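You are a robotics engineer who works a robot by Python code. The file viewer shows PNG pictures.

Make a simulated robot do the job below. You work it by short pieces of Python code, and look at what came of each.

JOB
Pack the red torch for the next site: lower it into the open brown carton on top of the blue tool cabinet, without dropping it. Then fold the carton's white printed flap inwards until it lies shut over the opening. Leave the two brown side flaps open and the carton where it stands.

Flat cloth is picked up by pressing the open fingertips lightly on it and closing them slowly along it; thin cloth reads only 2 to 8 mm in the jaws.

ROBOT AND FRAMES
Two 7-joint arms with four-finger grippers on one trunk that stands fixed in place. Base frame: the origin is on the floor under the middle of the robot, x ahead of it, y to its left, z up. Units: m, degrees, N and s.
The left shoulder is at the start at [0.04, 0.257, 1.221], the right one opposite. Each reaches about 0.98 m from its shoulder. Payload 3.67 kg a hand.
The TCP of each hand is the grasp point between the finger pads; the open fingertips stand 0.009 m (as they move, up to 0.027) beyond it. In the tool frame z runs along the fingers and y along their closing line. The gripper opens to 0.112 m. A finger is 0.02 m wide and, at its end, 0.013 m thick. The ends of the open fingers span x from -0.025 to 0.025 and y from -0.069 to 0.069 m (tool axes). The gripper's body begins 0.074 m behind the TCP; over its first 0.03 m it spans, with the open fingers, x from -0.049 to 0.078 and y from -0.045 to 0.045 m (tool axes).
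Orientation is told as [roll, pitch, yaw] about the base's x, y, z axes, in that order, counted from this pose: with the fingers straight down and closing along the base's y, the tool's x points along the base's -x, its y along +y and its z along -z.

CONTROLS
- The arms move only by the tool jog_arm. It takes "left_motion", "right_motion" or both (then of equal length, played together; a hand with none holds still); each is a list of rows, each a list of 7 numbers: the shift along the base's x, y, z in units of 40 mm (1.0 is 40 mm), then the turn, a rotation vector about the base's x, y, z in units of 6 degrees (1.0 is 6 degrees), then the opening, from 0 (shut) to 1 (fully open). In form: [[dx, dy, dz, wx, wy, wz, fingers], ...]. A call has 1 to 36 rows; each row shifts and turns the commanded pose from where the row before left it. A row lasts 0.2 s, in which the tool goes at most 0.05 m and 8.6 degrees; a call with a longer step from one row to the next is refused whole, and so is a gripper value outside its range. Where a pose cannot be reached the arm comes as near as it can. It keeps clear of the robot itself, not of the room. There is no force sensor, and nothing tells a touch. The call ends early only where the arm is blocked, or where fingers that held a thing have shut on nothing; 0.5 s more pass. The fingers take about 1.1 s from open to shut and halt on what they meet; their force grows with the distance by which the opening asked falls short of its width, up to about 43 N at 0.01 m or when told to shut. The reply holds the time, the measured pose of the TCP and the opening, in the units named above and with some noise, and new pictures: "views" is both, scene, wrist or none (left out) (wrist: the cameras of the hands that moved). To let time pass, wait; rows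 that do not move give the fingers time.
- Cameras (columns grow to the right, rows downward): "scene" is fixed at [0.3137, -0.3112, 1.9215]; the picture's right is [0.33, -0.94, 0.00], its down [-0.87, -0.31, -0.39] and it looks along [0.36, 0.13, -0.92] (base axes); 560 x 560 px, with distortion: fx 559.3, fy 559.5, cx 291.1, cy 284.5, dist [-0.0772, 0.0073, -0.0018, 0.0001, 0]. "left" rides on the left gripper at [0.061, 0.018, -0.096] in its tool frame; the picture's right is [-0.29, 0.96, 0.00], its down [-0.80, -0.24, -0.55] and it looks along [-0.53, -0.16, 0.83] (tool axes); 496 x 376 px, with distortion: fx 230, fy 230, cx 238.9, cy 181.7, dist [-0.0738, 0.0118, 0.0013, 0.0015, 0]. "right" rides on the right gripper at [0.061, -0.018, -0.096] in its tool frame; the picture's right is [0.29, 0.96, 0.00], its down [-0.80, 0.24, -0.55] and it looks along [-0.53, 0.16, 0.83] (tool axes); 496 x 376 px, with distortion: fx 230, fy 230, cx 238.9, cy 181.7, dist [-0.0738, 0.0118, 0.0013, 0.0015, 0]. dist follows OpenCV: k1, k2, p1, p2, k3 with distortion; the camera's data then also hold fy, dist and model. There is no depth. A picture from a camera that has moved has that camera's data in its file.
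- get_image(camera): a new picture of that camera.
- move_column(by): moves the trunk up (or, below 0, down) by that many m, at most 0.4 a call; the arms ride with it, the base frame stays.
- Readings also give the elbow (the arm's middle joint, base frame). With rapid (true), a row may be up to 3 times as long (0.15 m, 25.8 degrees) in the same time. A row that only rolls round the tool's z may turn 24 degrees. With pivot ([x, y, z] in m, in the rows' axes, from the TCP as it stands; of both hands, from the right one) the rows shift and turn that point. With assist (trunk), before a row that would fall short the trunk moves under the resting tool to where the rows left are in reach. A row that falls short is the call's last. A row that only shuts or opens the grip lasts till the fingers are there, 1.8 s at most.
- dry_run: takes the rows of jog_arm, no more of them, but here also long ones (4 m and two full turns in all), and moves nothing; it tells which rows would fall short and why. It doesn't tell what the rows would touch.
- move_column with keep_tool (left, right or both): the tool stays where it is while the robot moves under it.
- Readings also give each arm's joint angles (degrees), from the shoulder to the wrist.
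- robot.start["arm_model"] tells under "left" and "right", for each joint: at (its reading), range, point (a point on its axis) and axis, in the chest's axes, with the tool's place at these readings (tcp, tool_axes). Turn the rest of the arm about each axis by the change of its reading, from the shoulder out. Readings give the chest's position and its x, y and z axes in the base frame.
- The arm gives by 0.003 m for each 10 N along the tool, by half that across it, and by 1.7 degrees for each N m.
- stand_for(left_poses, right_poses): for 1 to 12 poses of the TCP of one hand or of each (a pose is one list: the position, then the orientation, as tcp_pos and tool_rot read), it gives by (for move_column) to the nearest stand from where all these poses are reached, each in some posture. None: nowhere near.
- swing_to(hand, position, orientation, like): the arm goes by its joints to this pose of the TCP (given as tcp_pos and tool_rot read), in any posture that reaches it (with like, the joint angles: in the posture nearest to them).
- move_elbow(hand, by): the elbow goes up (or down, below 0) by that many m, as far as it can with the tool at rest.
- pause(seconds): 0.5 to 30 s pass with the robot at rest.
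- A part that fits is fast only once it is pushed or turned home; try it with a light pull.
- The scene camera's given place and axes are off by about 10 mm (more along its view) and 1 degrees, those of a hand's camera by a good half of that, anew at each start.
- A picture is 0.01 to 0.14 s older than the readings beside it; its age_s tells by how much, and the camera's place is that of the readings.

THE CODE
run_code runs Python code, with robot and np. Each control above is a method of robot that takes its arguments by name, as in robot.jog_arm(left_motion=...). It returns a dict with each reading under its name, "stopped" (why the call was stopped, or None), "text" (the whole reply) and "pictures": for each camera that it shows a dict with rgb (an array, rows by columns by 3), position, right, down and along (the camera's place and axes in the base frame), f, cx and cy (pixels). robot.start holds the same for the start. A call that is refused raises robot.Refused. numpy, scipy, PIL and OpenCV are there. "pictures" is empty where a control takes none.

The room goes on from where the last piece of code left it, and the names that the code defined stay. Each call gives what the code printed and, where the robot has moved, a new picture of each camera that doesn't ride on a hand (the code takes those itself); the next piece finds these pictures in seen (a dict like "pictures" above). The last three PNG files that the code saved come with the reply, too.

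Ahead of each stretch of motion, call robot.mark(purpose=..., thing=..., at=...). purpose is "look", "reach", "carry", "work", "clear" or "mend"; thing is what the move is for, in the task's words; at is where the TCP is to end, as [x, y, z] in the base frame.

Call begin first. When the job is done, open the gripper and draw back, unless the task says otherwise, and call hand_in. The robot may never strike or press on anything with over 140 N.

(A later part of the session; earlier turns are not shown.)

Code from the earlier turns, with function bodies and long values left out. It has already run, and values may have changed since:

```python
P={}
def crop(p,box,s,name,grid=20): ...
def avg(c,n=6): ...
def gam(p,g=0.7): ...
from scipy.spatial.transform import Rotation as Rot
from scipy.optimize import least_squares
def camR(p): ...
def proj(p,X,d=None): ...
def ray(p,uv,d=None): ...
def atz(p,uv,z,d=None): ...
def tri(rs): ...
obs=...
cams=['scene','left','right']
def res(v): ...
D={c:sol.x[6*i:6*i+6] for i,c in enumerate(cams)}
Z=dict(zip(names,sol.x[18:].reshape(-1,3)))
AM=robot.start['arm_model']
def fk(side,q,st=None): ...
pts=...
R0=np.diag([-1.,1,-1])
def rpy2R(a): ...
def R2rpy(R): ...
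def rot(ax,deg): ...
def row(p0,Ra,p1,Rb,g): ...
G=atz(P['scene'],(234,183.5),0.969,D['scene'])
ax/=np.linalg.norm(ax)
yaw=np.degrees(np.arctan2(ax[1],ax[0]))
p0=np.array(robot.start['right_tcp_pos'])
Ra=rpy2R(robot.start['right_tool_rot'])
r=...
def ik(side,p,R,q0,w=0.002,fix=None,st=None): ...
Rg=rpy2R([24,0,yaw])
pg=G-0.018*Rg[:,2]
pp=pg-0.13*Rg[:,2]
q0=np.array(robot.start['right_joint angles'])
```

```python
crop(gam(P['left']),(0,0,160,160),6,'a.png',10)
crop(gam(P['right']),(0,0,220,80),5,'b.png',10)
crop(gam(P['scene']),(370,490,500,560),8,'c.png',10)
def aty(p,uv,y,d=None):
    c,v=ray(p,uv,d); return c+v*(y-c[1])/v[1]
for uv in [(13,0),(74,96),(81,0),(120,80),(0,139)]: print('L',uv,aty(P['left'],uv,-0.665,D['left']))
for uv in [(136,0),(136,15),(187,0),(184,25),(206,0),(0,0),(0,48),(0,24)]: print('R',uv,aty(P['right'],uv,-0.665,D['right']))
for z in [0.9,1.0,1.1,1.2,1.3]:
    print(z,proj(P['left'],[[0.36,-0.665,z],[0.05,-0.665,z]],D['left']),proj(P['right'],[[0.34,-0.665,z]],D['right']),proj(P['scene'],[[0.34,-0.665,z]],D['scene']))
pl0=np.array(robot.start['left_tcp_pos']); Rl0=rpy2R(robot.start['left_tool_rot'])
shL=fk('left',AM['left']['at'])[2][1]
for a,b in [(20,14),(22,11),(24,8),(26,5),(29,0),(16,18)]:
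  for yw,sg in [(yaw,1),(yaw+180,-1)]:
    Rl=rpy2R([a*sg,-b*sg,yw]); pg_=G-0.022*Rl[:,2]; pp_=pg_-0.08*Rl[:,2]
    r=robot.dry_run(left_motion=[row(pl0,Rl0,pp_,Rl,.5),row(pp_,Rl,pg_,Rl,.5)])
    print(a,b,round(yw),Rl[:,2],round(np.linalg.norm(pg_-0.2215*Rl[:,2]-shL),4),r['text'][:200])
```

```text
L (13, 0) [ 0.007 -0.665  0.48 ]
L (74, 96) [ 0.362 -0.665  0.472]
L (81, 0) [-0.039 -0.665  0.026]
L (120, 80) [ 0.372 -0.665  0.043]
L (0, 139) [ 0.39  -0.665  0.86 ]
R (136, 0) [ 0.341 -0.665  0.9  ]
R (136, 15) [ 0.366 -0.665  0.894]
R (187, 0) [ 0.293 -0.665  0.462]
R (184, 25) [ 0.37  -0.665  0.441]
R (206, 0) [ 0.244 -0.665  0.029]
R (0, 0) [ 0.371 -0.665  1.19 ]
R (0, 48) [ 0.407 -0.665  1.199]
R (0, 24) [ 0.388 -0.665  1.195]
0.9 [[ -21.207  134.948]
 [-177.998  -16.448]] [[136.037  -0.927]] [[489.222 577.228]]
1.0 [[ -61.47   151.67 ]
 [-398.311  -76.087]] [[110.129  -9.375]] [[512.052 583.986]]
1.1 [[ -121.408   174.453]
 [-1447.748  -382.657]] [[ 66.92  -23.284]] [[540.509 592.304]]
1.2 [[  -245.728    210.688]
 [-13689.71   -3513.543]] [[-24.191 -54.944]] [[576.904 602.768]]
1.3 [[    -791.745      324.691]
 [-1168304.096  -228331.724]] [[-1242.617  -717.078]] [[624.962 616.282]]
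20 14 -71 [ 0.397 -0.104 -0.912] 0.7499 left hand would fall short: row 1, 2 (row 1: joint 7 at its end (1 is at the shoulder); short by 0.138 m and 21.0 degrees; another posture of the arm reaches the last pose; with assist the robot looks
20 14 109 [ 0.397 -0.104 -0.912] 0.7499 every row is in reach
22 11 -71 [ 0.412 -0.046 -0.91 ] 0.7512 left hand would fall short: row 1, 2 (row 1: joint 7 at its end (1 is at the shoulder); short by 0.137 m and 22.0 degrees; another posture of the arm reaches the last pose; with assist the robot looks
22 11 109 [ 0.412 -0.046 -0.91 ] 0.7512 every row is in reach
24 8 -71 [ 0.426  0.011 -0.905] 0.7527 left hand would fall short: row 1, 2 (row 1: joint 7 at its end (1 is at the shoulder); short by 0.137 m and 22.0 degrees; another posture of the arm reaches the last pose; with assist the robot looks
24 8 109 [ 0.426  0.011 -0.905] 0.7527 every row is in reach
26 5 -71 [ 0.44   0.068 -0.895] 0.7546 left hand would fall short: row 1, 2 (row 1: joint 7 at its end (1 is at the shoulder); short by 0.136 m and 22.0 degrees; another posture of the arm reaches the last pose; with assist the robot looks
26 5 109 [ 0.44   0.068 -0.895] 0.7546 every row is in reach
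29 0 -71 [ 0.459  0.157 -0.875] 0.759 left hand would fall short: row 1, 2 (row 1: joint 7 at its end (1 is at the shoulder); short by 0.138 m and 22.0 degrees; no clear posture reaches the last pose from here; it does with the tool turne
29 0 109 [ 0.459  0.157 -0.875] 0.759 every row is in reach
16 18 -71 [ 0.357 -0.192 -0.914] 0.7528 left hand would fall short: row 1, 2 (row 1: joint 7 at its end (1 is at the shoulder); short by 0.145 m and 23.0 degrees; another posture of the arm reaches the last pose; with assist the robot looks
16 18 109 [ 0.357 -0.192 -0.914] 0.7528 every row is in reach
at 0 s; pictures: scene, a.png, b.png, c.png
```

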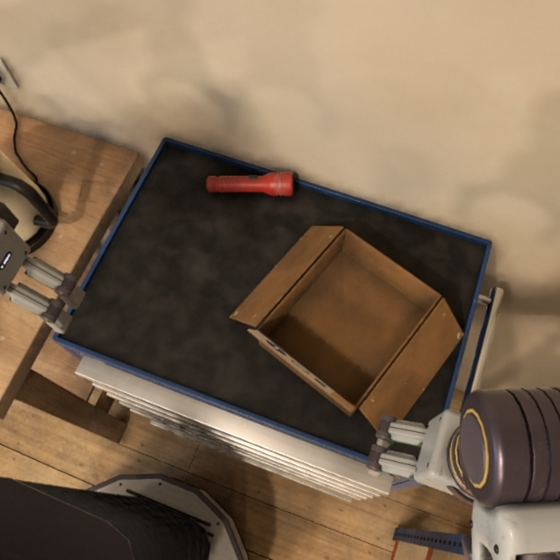

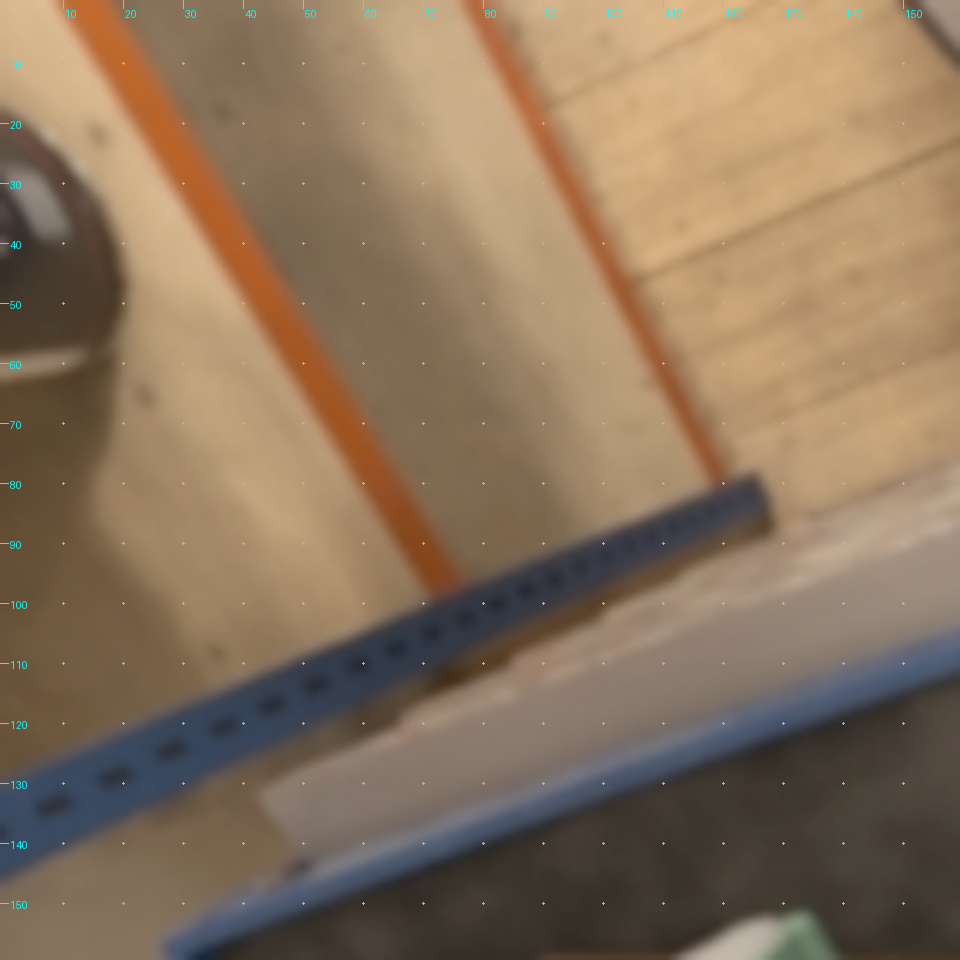

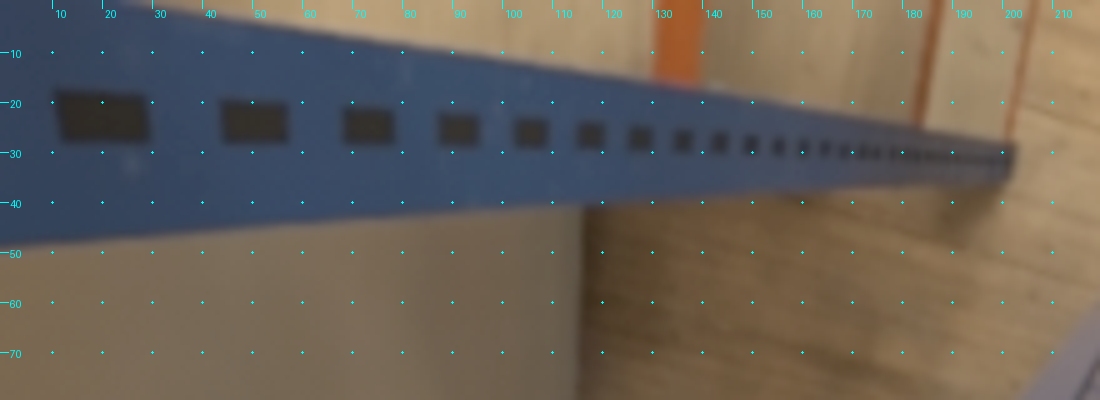

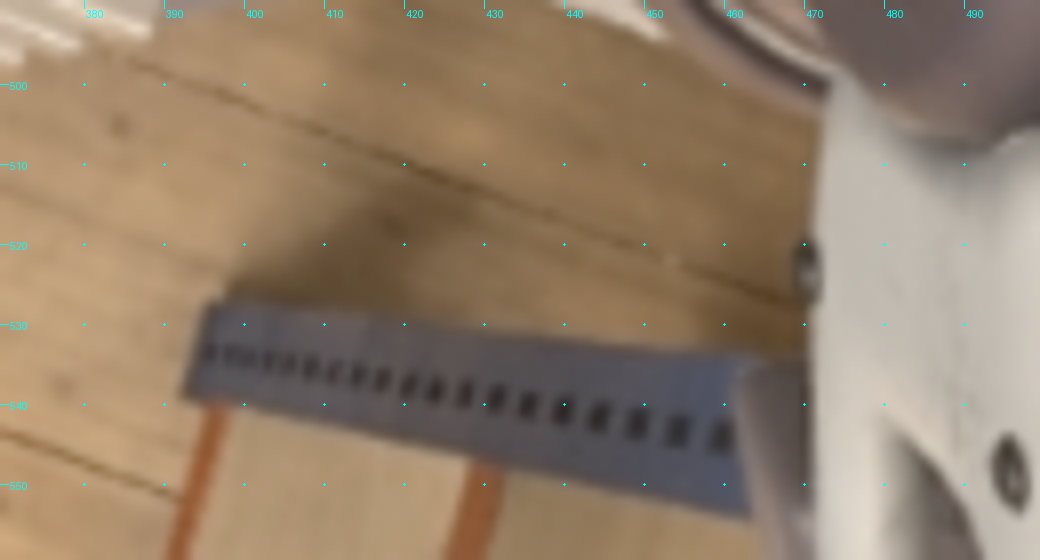

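```python
G=atz(P['scene'],(230,183.5),0.969,D['scene']); print(G)
def Rgrip(a,b,yw): return rpy2R([-a,b,yw])
Rg=Rgrip(21,10,yaw+180); pg=G-0.021*Rg[:,2]; pp=pg-0.08*Rg[:,2]
wd=lambda p,R: round(float(np.linalg.norm(p-0.2215*R[:,2]-shL)),4)
dirn=(G-shL)*[1,1,0]; dirn/=np.linalg.norm(dirn)
for ex in [0,0.008,0.012,0.016,0.025]:
    r=robot.dry_run(left_motion=[row(pl0,Rl0,pp,Rg,.5),row(pp,Rg,pg+ex*dirn,Rg,.5)]); print(ex,wd(pg+ex*dirn,Rg),r['text'][:150])
C=np.mean([Z[k] for k in ['FL','FR','NR','NL']],0); u=(Z['FL']-Z['NL']+Z['FR']-Z['NR'])*[1,1,0]; u/=np.linalg.norm(u); v=np.cross([0,0,1],u); print(C,u,v)
Rp=Rgrip(8,10,130); tp=np.array([np.cos(np.radians(-50)),np.sin(np.radians(-50)),0]); Gp=C-0.042*tp; Gp[2]=0.973; ppl=Gp-0.021*Rp[:,2]
yawu=np.degrees(np.arctan2(u[1],u[0])); H=(Z['NL']+Z['NR'])/2
Rf=Rgrip(0,10,yawu+180)
W=[(pl0,Rl0),(pp,Rg),(pg,Rg),(pg-0.12*Rg[:,2],Rg),(ppl+[0,0,.11],Rp),(ppl,Rp),(ppl+[0,0,.14],Rp),(H-0.08*u+[0,0,.1],Rf),(H-0.07*u+[0,0,.06],Rf),(H+0.04*u+[0,0,.02],Rf)]
print(robot.dry_run(left_motion=[row(*a,*b,.5) for a,b in zip(W,W[1:])])['text'])
q=np.array(AM['left']['at'])
for p_,R_ in W[1:]:
    q,e=ik('left',p_,R_,q); print(p_,wd(p_,R_),q,round(e,2),fk('left',q)[2][3])
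crop(gam(P['left']),(60,135,200,295),7,'a.png',10)
crop(gam(P['left']),(330,65,470,225),7,'b.png',10)
```

```text
[0.844 0.002 0.969]
0 0.7518 every row is in reach
0.008 0.7598 every row is in reach
0.012 0.7637 left hand would fall short: row 2 (row 2: the arm is stretched; short by 0.009 m and 0.0 degrees; no clear posture reaches the last pose from here; it
0.016 0.7677 left hand would fall short: row 2 (row 2: the arm is stretched; short by 0.016 m and 0.0 degrees; no clear posture reaches the last pose from here; it
0.025 0.7767 left hand would fall short: row 2 (row 2: the arm is stretched; short by 0.029 m and 0.0 degrees; no clear posture reaches the last pose from here; it
[ 0.651 -0.304  1.031] [ 0.95  -0.313  0.   ] [ 0.313  0.95  -0.   ]
left hand would fall short: row 4, 5, 6 (row 4: joint 2 at its end (1 is at the shoulder); short by 0.038 m and 2.0 degrees; another posture of the arm reaches the last pose; with assist the robot looks for a place from which the rows are in reach)
[0.804 0.006 1.062] 0.722 [ 95.596   3.404 -94.489  43.37  -96.636  72.235 -27.446] 0.0 [0.39  0.245 1.253]
[0.836 0.003 0.988] 0.7518 [ 88.399  -9.297 -94.263  18.394 -96.08   65.918 -39.352] 0.0 [0.38  0.168 1.209]
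[0.789 0.007 1.099] 0.71 [ 98.547   6.343 -93.368  49.216 -96.296  75.402 -24.979] 0.0 [0.388 0.263 1.272]
[ 0.62  -0.271  1.103] 0.7496 [100.332 -23.    -89.996  38.285 -91.041  83.722  12.254] 11.79 [0.345 0.09  1.277]
[ 0.62  -0.271  0.993] 0.7432 [  88.55   -23.     -89.999   39.264 -101.529   79.055   13.828] 8.92 [0.35  0.09  1.213]
[ 0.62  -0.271  1.133] 0.7541 [103.437 -23.    -89.993  37.586 -88.344  84.684  11.567] 13.9 [0.341 0.09  1.294]
[ 0.461 -0.241  1.131] 0.6328 [107.06   -9.51  -88.738  75.882 -82.537  88.709  67.607] 0.0 [0.365 0.167 1.322]
[ 0.47  -0.244  1.091] 0.6343 [104.194 -10.027 -91.641  75.473 -84.665  85.676  67.385] 0.0 [0.369 0.164 1.304]
[ 0.575 -0.279  1.051] 0.7246 [ 95.436 -23.    -89.999  43.477 -92.53   85.054  48.483] 1.77 [0.349 0.09  1.251]
at 0 s; pictures: scene, a.png, b.png
```

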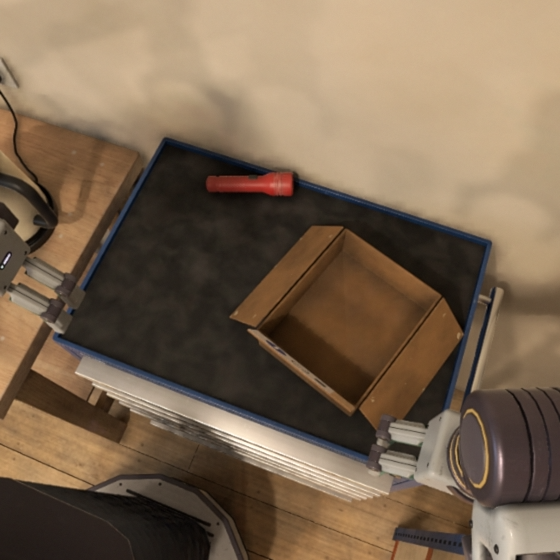

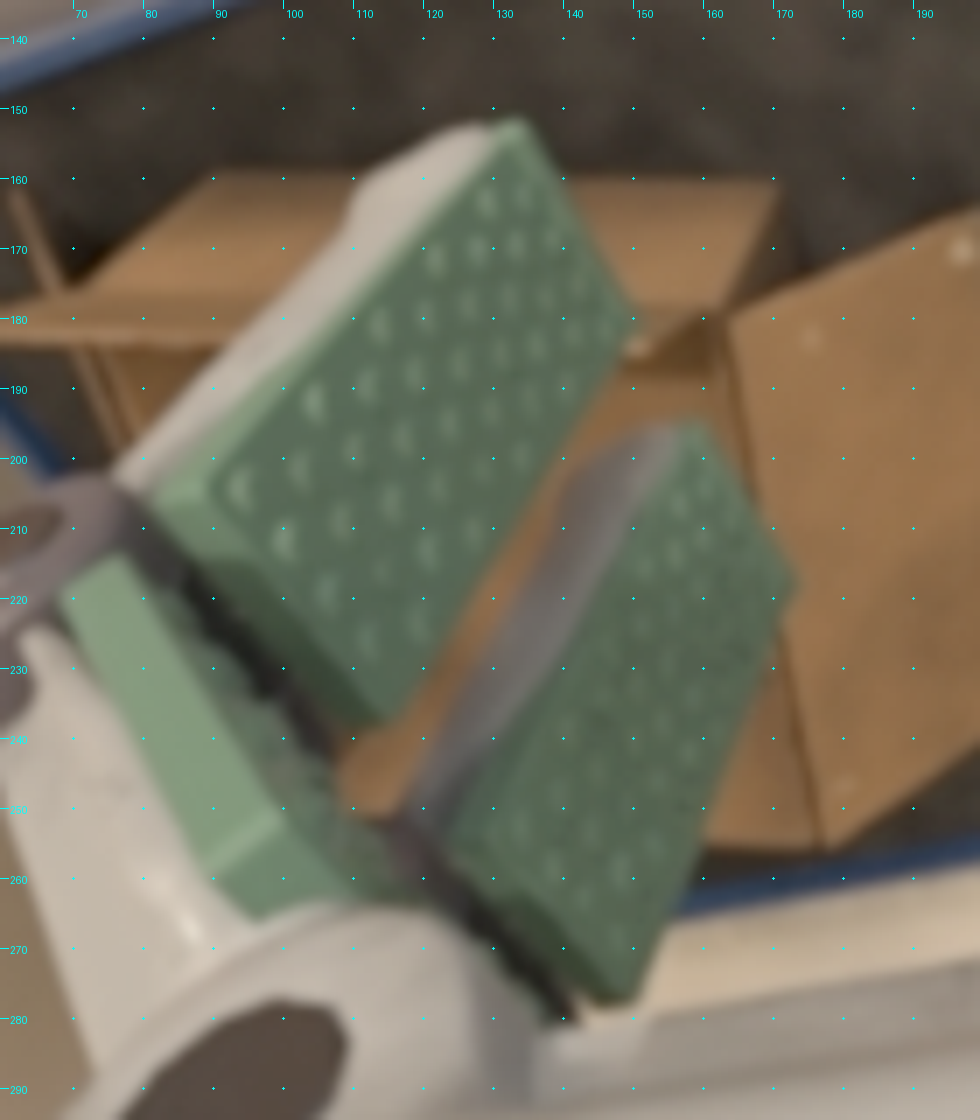

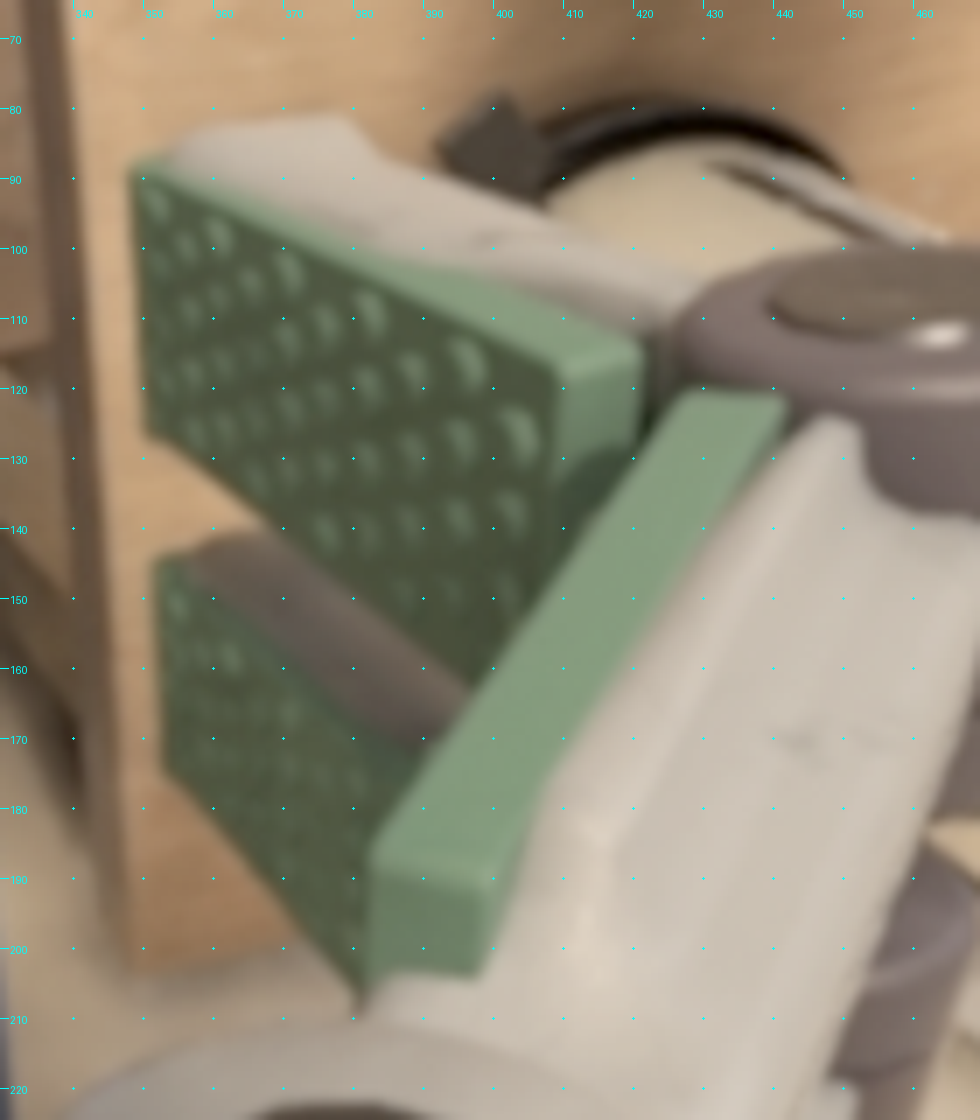

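```python
np.set_printoptions(precision=4,suppress=True,linewidth=200)
TC=dict(P['left']); Rl0=rpy2R(robot.start['left_tool_rot'])
TC['position']=np.array([0.061,0.018,-0.096])
rr=[robot.get_image(camera='left') for i in range(6)]
print([k for k in rr[0]])
for k in ['right','down','along']: TC[k]=Rl0.T@P['left'][k]
print(Rl0.T@(P['left']['position']-pl0),TC['right'],TC['down'],TC['along'])
tips={(0.025,-0.056):(134.7,151.3),(0.005,-0.056):(150.8,180.3),(-0.005,-0.056):(159.5,194.3),(-0.025,-0.056):(173.5,218),(0.025,0.056):(347.8,88),(0.005,0.056):(350,126),(-0.005,0.056):(351.3,144.3),(-0.025,0.056):(352.8,174.5)}
for (x,y),uv in tips.items(): print((x,y),proj(TC,[x,y,0.009])[0]-uv,atz(TC,uv,0.009))
def atx(p,uv,x,d=None):
    c,v=ray(p,uv,d); return c+v*(x-c[0])/v[0]
for n,uv in dict(knuckle=(460,107),kout=(492,112),base=(381,238),padtop=(409,117),tipout=(378,82),tipch=(358,83)).items(): print(n,atx(TC,uv,0.025))
def hand_pts(g):
    L=[]
    for sx in (-1,1):
        for sy in (-1,1):
            L+=[[[sx*.025,sy*(g/2+.013),.026],[sx*.025,sy*(g/2+.027),-.012]],[[sx*.025,sy*(g/2+.027),-.012],[sx*.03,sy*.047,-.074]]]
    pts=[np.array(a)+(np.array(b)-a)*s for a,b in L for s in np.linspace(0,1,8)]
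    pts+=[[x,y,z] for x in np.linspace(-.049,.078,6) for y in (-.045,0,.045) for z in (-.074,-.09,-.104)]
    return np.array(pts)
def margins(p,R,Gp,t):
    Q=hand_pts(0.048)@R.T+p; cu=(Q-C)@u; cv=(Q-C)@v; low=Q[:,2]<1.04
    m_hand=min((0.099-np.abs(cv[low])).min(),(0.117-np.abs(cu[low])).min())
    fl=Q[:,2]<1.09; m_fl=(cu[fl]+0.118+np.clip(Q[fl,2]-1.031,0,1)*0.38).min()
    n=np.cross([0,0,1],t); T=np.array([Gp+t*s+n*w for s,r in [(-.047,.016),(.125,.024)] for w in (-r,r)])
    m_t=min((0.099-np.abs((T-C)@v)).min(),(0.117-np.abs((T-C)@u)).min())
    return np.round([m_hand,m_fl,m_t],3)
for psi,a,du,dv in [(-45,-5,-.04,.03),(-45,0,-.045,.035),(-35,-10,-.045,.025),(-35,-5,-.05,.03),(-25,-10,-.05,.025),(-25,-15,-.05,.015),(-18,-15,-.045,.015),(-18,-20,-.045,.01),(-18,-10,-.045,.025),(-71,0,-.04,.04)]:
    Rp=Rgrip(a,10,psi+180); t=np.array([np.cos(np.radians(psi)),np.sin(np.radians(psi)),0]); Gp=C+du*u+dv*v; Gp[2]=0.973; ppl=Gp-0.021*Rp[:,2]
    W=[(pl0,Rl0),(pp,Rg),(pg,Rg),(pg-0.12*Rg[:,2],Rg),(ppl+[0,0,.11],Rp),(ppl,Rp)]
    q,e=ik('left',ppl,Rp,np.array([88,-22,-90,39,-100,79,13.]))
    print(psi,a,du,dv,margins(ppl,Rp,Gp,t),q.round(1),round(e,1),robot.dry_run(left_motion=[row(*a,*b,.5) for a,b in zip(W,W[1:])])['text'][:130])
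```

```text
['stopped', 'text', 'taken', 'pictures']
[ 0.061   0.017  -0.0966] [-0.2867  0.958  -0.0007] [-0.7966 -0.2388 -0.5554] [-0.5323 -0.1588  0.8316]
(0.025, -0.056) [-11.1985   7.6894] [ 0.0272 -0.0479  0.009 ]
(0.005, -0.056) [-8.4392  8.4276] [ 0.0087 -0.0485  0.009 ]
(-0.005, -0.056) [-8.6458  7.642 ] [-0.0014 -0.0483  0.009 ]
(-0.025, -0.056) [-7.3162  7.5202] [-0.0204 -0.0486  0.009 ]
(0.025, 0.056) [-4.6099  7.3719] [0.0277 0.0582 0.009 ]
(0.005, 0.056) [-4.4766  9.45  ] [0.0094 0.0584 0.009 ]
(-0.005, 0.056) [-4.898   8.6669] [-0.0007  0.0586  0.009 ]
(-0.025, 0.056) [-5.0633  9.2551] [-0.0195  0.0589  0.009 ]
knuckle [ 0.025   0.0779 -0.0287]
kout [ 0.025   0.081  -0.0361]
base [ 0.025   0.0334 -0.0688]
padtop [ 0.025   0.0632 -0.0269]
tipout [0.025  0.0743 0.0146]
tipch [0.025  0.0679 0.021 ]
-45 -5 -0.04 0.03 [0.002 0.015 0.028] [ 88.9 -23.  -90.   31.6 -87.6  78.6   8.8] 0.6 left hand would fall short: row 4 (row 4: joint 2 at its end (1 is at the shoulder); short by 0.013 m and 1.0 degrees; another pos
-45 0 -0.045 0.035 [0.003 0.005 0.023] [ 87.7 -21.6 -87.   37.  -96.8  80.9  13.7] 0.0 every row is in reach
-35 -10 -0.045 0.025 [0.004 0.015 0.022] [ 85.7 -20.  -83.   36.6 -93.4  78.9  19.8] 0.0 every row is in reach
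-35 -5 -0.05 0.03 [0.005 0.006 0.017] [ 86.8 -19.6 -85.5  39.8 -95.7  80.1  23.7] 0.0 every row is in reach
-25 -10 -0.05 0.025 [0.009 0.012 0.018] [ 85.7 -17.4 -84.2  42.9 -95.4  77.9  33.8] 0.0 every row is in reach
-25 -15 -0.05 0.015 [0.011 0.013 0.018] [ 84.3 -16.4 -82.2  43.3 -93.5  75.9  32. ] 0.0 every row is in reach
-18 -15 -0.045 0.015 [0.016 0.015 0.025] [ 84.5 -16.5 -82.9  43.9 -95.1  74.9  40. ] 0.0 every row is in reach
-18 -20 -0.045 0.01 [0.011 0.014 0.025] [ 82.8 -14.3 -81.   46.  -93.6  72.4  38.5] 0.0 every row is in reach
-18 -10 -0.045 0.025 [0.013 0.016 0.025] [ 86.  -18.1 -84.7  42.2 -96.5  77.4  41. ] 0.0 every row is in reach
-71 0 -0.04 0.04 [-0.002  0.013  0.012] [ 88.9 -23.  -89.7  30.7 -88.2  80.  -17.5] 0.0 left hand would fall short: row 4 (row 4: joint 2 at its end (1 is at the shoulder); short by 0.009 m and 1.0 degrees; another pos
at 0 s; pictures: scene
```

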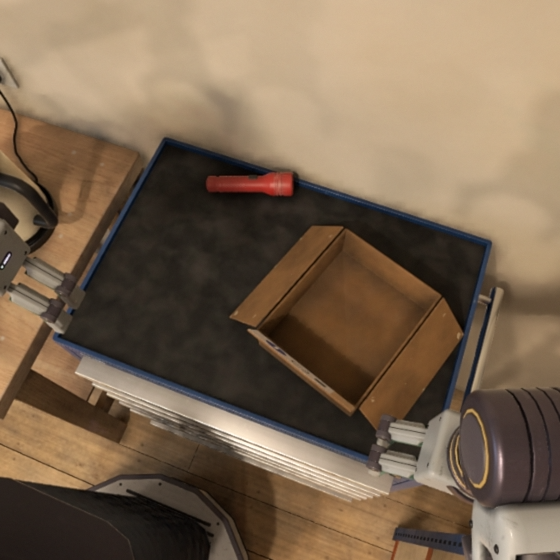

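```python
crop(gam(P['right']),(40,90,160,250),6,'a.png',10)
crop(gam(P['right']),(295,155,425,310),6,'b.png',10)
```

```text
at 0 s; pictures: a.png, b.png
```

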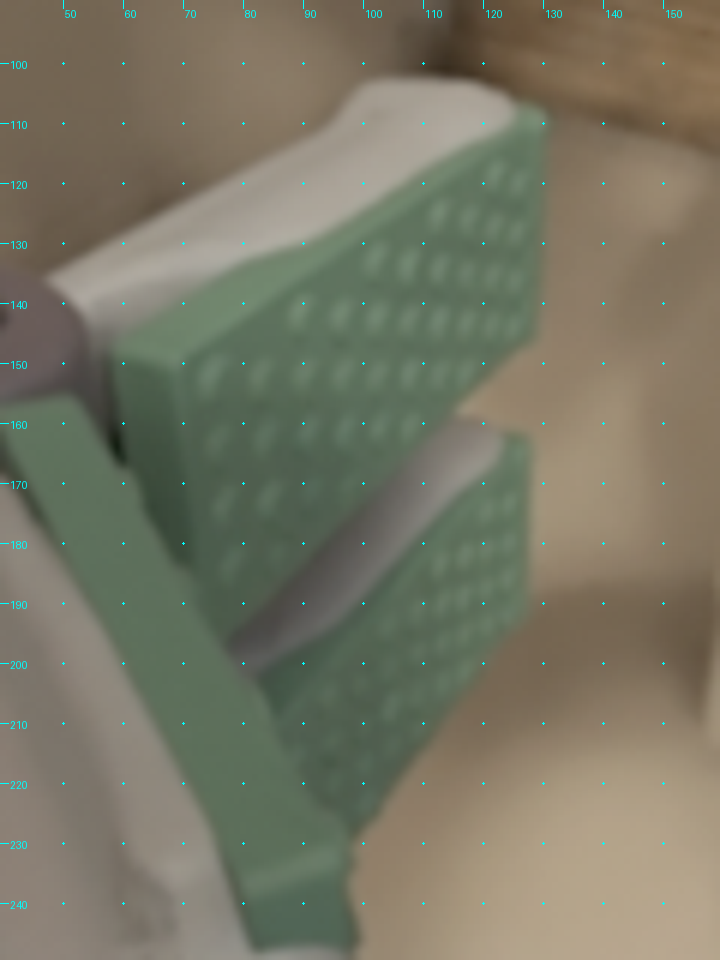

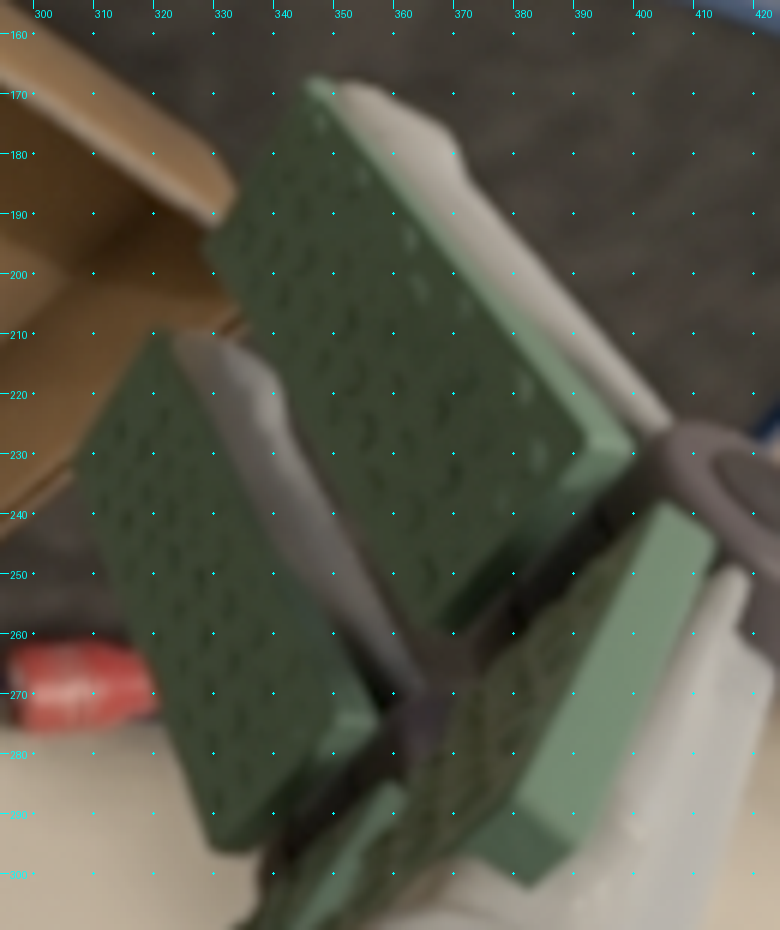

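```python
TCn={}
for c,s in [('left',1),('right',-1)]:
    t=dict(P[c]); t['position']=np.array([0.061,0.018*s,-0.096]); t['right']=np.array([-0.287*s,0.958,0]); t['down']=np.array([-0.797,-0.239*s,-0.555]); t['along']=np.array([-0.5315,-0.159*s,0.832]); TCn[c]=t
TIPS={'left':tips,'right':{(0.025,-0.056):(130.8,107.5),(0.005,-0.056):(129,145.3),(-0.005,-0.056):(128.3,162),(-0.025,-0.056):(127.5,191.5),(0.025,0.056):(345,167.3),(0.005,0.056):(328,195.5),(-0.005,0.056):(319.8,209.3),(-0.025,0.056):(306.3,232)}}
V={'scene':('scene',P['scene']),'left':('left',P['left']),'right':('right',P['right'])}
def cor(p,m):
    R=camR(p); q=dict(p); q['position']=np.array(p['position'])+R@m[:3]; R2=R@Rot.from_rotvec(m[3:]).as_matrix()
    q['right'],q['down'],q['along']=R2.T; return q
def BA(verbose=True):
    global M,Z
    names=list(obs); vn=[k for k in V if V[k][0]!='scene']
    def unpack(x):
        M={c:x[6*i:6*i+6] for i,c in enumerate(cams)}; E={k:x[18+6*i:24+6*i] for i,k in enumerate(vn)}
        Z=dict(zip(names,x[18+6*len(vn):].reshape(-1,3)))
        CV={k:cor(p,M[c]+E.get(k,0)) for k,(c,p) in V.items()}
        return M,E,Z,CV
    def res(x):
        M,E,Z,CV=unpack(x); r=[]
        for vk in V:
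            ks=[k for k in names if vk in obs[k]]
            if ks: r+=list(((proj(CV[vk],[Z[k] for k in ks])-[obs[k][vk] for k in ks])/0.7).ravel())
        for c in cams:
            s=1 if c=='scene' else .55
            r+=list(M[c][:3]/(np.array([.008,.008,.014])*s))+list(M[c][3:]/(np.radians(.8)*s))
        for k in vn: r+=list(E[k][:3]/0.0005)+list(E[k][3:]/np.radians(.08))
        for c in TIPS:
            r+=list(((proj(cor(TCn[c],M[c]),[[x,y,0.009] for x,y in TIPS[c]])-list(TIPS[c].values()))/2.0).ravel())
        for g in (['FL','FR','NR','NL'],['cNL','cFL','cFR','cNR'],['WL','WR'],['bNR','bNL'],['LFn','LFf'],['RFn','RFf']):
            m=np.mean([Z[k][2] for k in g]); r+=[(Z[k][2]-m)/0.0007 for k in g]
        return r
    s=least_squares(res,np.r_[np.zeros(18+6*len(vn)),np.concatenate([Z[k] if k in Z else tri([ray(V[c][1],uv) for c,uv in obs[k].items()])[0] for k in names])],loss='soft_l1',x_scale=0.005)
    M,E,Z,CV=unpack(s.x)
    if verbose:
        for c in cams: print(c,M[c][:3],np.degrees(M[c][3:]))
        for c in TIPS: print(c,(proj(cor(TCn[c],M[c]),[[x,y,0.009] for x,y in TIPS[c]])-list(TIPS[c].values())).round(1).tolist())
        for k in names: print(k,Z[k],[np.round(proj(CV[c],Z[k])[0]-uv,1).tolist() for c,uv in obs[k].items()])
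    return CV
CV=BA()
print(atz(CV['scene'],(230,183.5),Z['bNL'][2]+0.019))
```

```text
scene [0.0045 0.0034 0.0254] [-0.3334 -0.0194 -1.0926]
left [-0.0026  0.0057 -0.0028] [ 0.4315 -0.5226  0.054 ]
right [ 0.0031 -0.0041 -0.0032] [0.0759 0.0483 0.0569]
left [[-1.1, -0.4], [0.5, 0.3], [-0.2, -0.4], [0.3, -0.2], [0.1, -0.8], [0.3, 1.0], [-0.1, 0.2], [-0.3, 0.9]]
right [[0.2, 0.0], [0.1, 0.2], [0.1, 0.1], [-0.0, -0.2], [0.9, 0.1], [-0.1, 0.5], [-0.0, -0.6], [-1.1, -0.6]]
FL [ 0.7872 -0.2451  1.0406] [[0.1, -0.4], [0.1, -0.6], [-0.1, -0.4]]
FR [ 0.7237 -0.4362  1.0404] [[0.1, 0.0], [0.1, 0.1]]
NR [ 0.4989 -0.3615  1.0402] [[-0.1, 0.2], [-0.1, 0.7], [0.2, 0.0]]
NL [ 0.5636 -0.1707  1.0403] [[-0.1, -0.1], [-0.2, -0.1]]
LFn [ 0.5847 -0.1061  0.973 ] [[-0.0, 0.0], [0.0, 0.1]]
LFf [ 0.8053 -0.1792  0.973 ] [[-0.0, -0.3], [-0.3, -0.4]]
RFf [ 0.6995 -0.5     0.9705] [[-0.1, -0.4], [-0.2, -0.8]]
RFn [ 0.4787 -0.4254  0.9703] [[-0.2, -0.1], [0.1, 0.2]]
WL [ 0.5428 -0.1664  1.0893] [[0.6, 0.2], [1.1, -0.4]]
WR [ 0.4818 -0.3528  1.0887] [[-0.5, 0.1], [-0.6, 0.3], [-0.2, 0.4]]
bNR [ 0.4985 -0.3581  0.9623] [[0.1, -0.3], [0.0, -0.2], [0.0, -0.3]]
bNL [ 0.5609 -0.1716  0.9622] [[0.4, 0.3], [0.1, -0.2], [0.3, 1.1]]
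cNL [0.4405 0.1679 0.9681] [[-0.4, -0.0], [-0.1, 0.5], [0.0, -0.6]]
cFL [0.8923 0.1659 0.9681] [[-0.0, 0.0], [-0.0, 0.1]]
cFR [ 0.8966 -0.506   0.9681] [[-0.2, 0.0], [-0.4, 0.1]]
cNR [ 0.442  -0.5074  0.9681] [[0.1, 0.1], [0.0, -0.1]]
tail [0.8178 0.0389 0.9767] [[0.1, 0.2], [0.3, 0.2]]
head [ 0.8711 -0.1195  0.9858] [[0.4, 0.2], [0.4, -0.2], [0.2, 0.5]]
[ 0.8315 -0.0047  0.9812]
at 0 s; pictures: none, as the robot has not moved
```

```python
from scipy.spatial.transform import Slerp
def prof(n,ramp=3):
    w=np.array([min(1,(i+.6)/ramp,(n-i-.4)/ramp) for i in range(n)]); return np.cumsum(w)/w.sum()
def bez(ps,s):
    ps=[np.array(p,float) for p in ps]
    while len(ps)>1: ps=[a+(b-a)*s for a,b in zip(ps,ps[1:])]
    return ps[0]
def curve(ps,Ra,Rb,ga,gb,n,ramp=3):
    ss=np.linspace(0,1,200); Q=np.array([bez(ps,s) for s in ss]); L=np.r_[0,np.cumsum(np.linalg.norm(np.diff(Q,axis=0),axis=1))]; L/=max(L[-1],1e-9)
    sl=Slerp([0,1],Rot.from_matrix([Ra,Rb]))
    return [(bez(ps,np.interp(s,L,ss)),sl(min(s,1)).as_matrix(),ga+(gb-ga)*min(s,1)) for s in prof(n,ramp)]
cmd={'left':(pl0,Rl0)}
def rows_of(path,side='left'):
    p,R=cmd[side]; out=[]
    for p1,R1,g in path: out.append(row(p,R,p1,R1,np.clip(g,0,1))); p,R=p1,R1
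    return out
def go(path,side='left',**kw):
    global last
    r=robot.jog_arm(**{side+'_motion':rows_of(path,side)},**kw); last=r
    cmd[side]=(path[-1][0],path[-1][1]); print(r['text']); print('cmd',cmd[side][0],R2rpy(cmd[side][1]),'stopped',r['stopped']); return r
G=np.array([0.835,-0.003,0.98]); Rg=Rgrip(20,10,yaw+180); pg=G-0.021*Rg[:,2]; pp=pg-0.075*Rg[:,2]
path=curve([pl0,pp-0.13*Rg[:,2],pp],Rl0,Rg,1,0.5,18)
d=robot.dry_run(left_motion=rows_of(path)); print(d['text'])
if 'every row' in d['text']:
    robot.mark(purpose='reach',thing='red torch',at=list(pg))
    go(path)
    V['l1']=('left',avg('left'))
    crop(gam(V['l1'][1]),(0,0,496,376),2,'a.png',20)
```

```text
every row is in reach
time_s: 5.0
left_tcp_pos: [0.7968, 0.0038, 1.0712]
left_tool_rot: [-20.2, 9.7, 108.7]
left_finger_gap: 0.0549
left_joint angles: [101.6, 4.9, -104.3, 47.8, -86.1, 69.9, -25.7]
left_elbow: [0.3866, 0.257, 1.2833]
right_tcp_pos: [0.4083, -0.4464, 1.3147]
right_tool_rot: [0.0, 0.1, 0.0]
right_finger_gap: 0.112
right_joint angles: [7.8, 118.4, 20.2, 103.0, 125.7, -107.9, 22.1]
right_elbow: [0.0464, -0.5606, 1.4009]
left joints allow a turn about the tool's z of: [140.0, -200.0]
trunk travel left (down, up): [-0.342, 0.172]
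chest position: [0.0059, -0.0026, 1.2198]
chest axes: [[1.0, 0.0, -0.0045], [0.0, 1.0, 0.0019], [0.0045, -0.0019, 1.0]]
cmd [0.7989 0.0012 1.0688] [-20.      10.     108.8952] stopped None
at 5 s; pictures: scene, a.png
```

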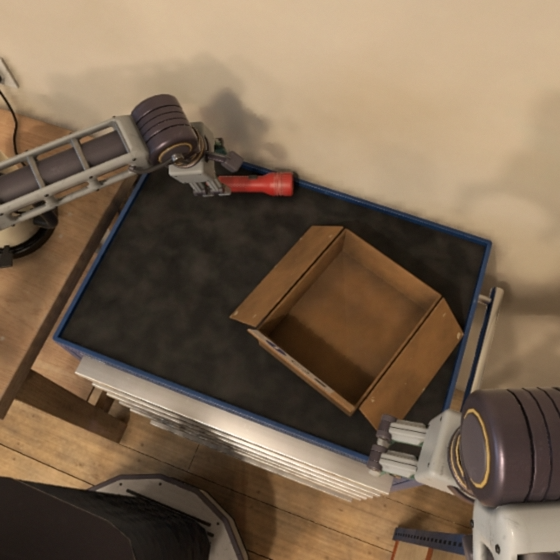

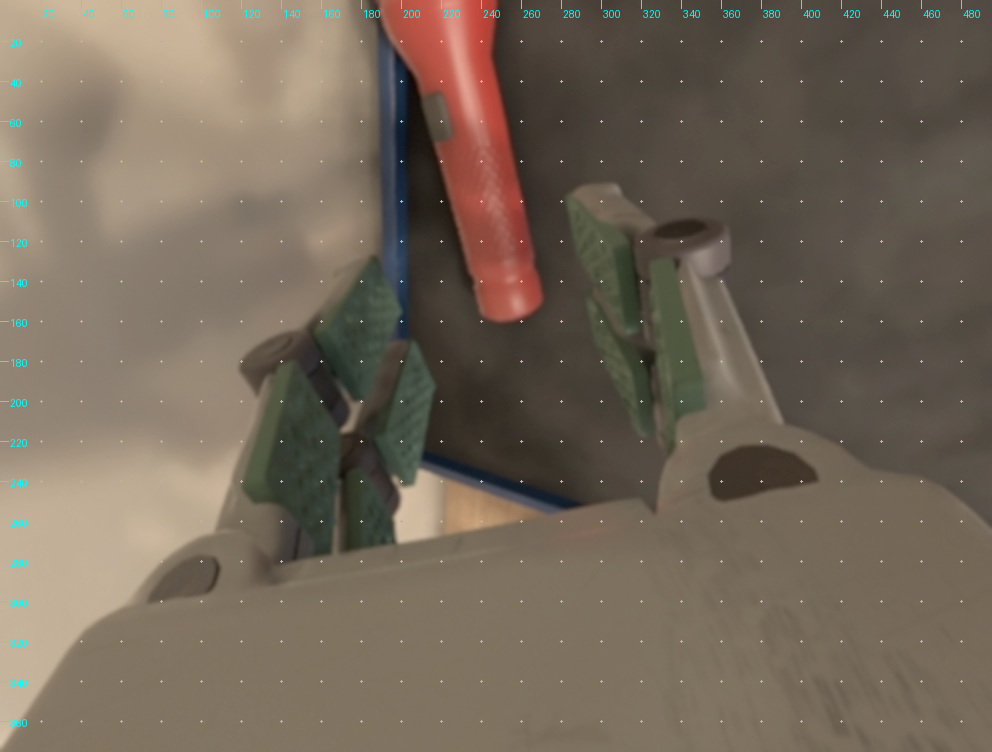

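```python
def tcp_from_pic(p,c='left'):
    R=camR(p)@camR(TCn[c]).T; return np.array(p['position'])-R@TCn[c]['position'],R
for k in ['left','l1']:
    a,b=tcp_from_pic(V[k][1]); print(a,R2rpy(b))
crop(gam(V['l1'][1]),(160,0,320,200),6,'a.png',10)
crop(gam(V['left'][1]),(215,200,345,270),9,'b.png',10)
crop(gam(V['l1'][1]),(170,160,320,280),6,'c.png',10)
```

```text
[0.4278 0.0404 1.3317] [0.1186 0.0547 0.0168]
[0.7966 0.0037 1.0711] [-20.174    9.7865 108.6443]
at 5 s; pictures: a.png, b.png, c.png
```

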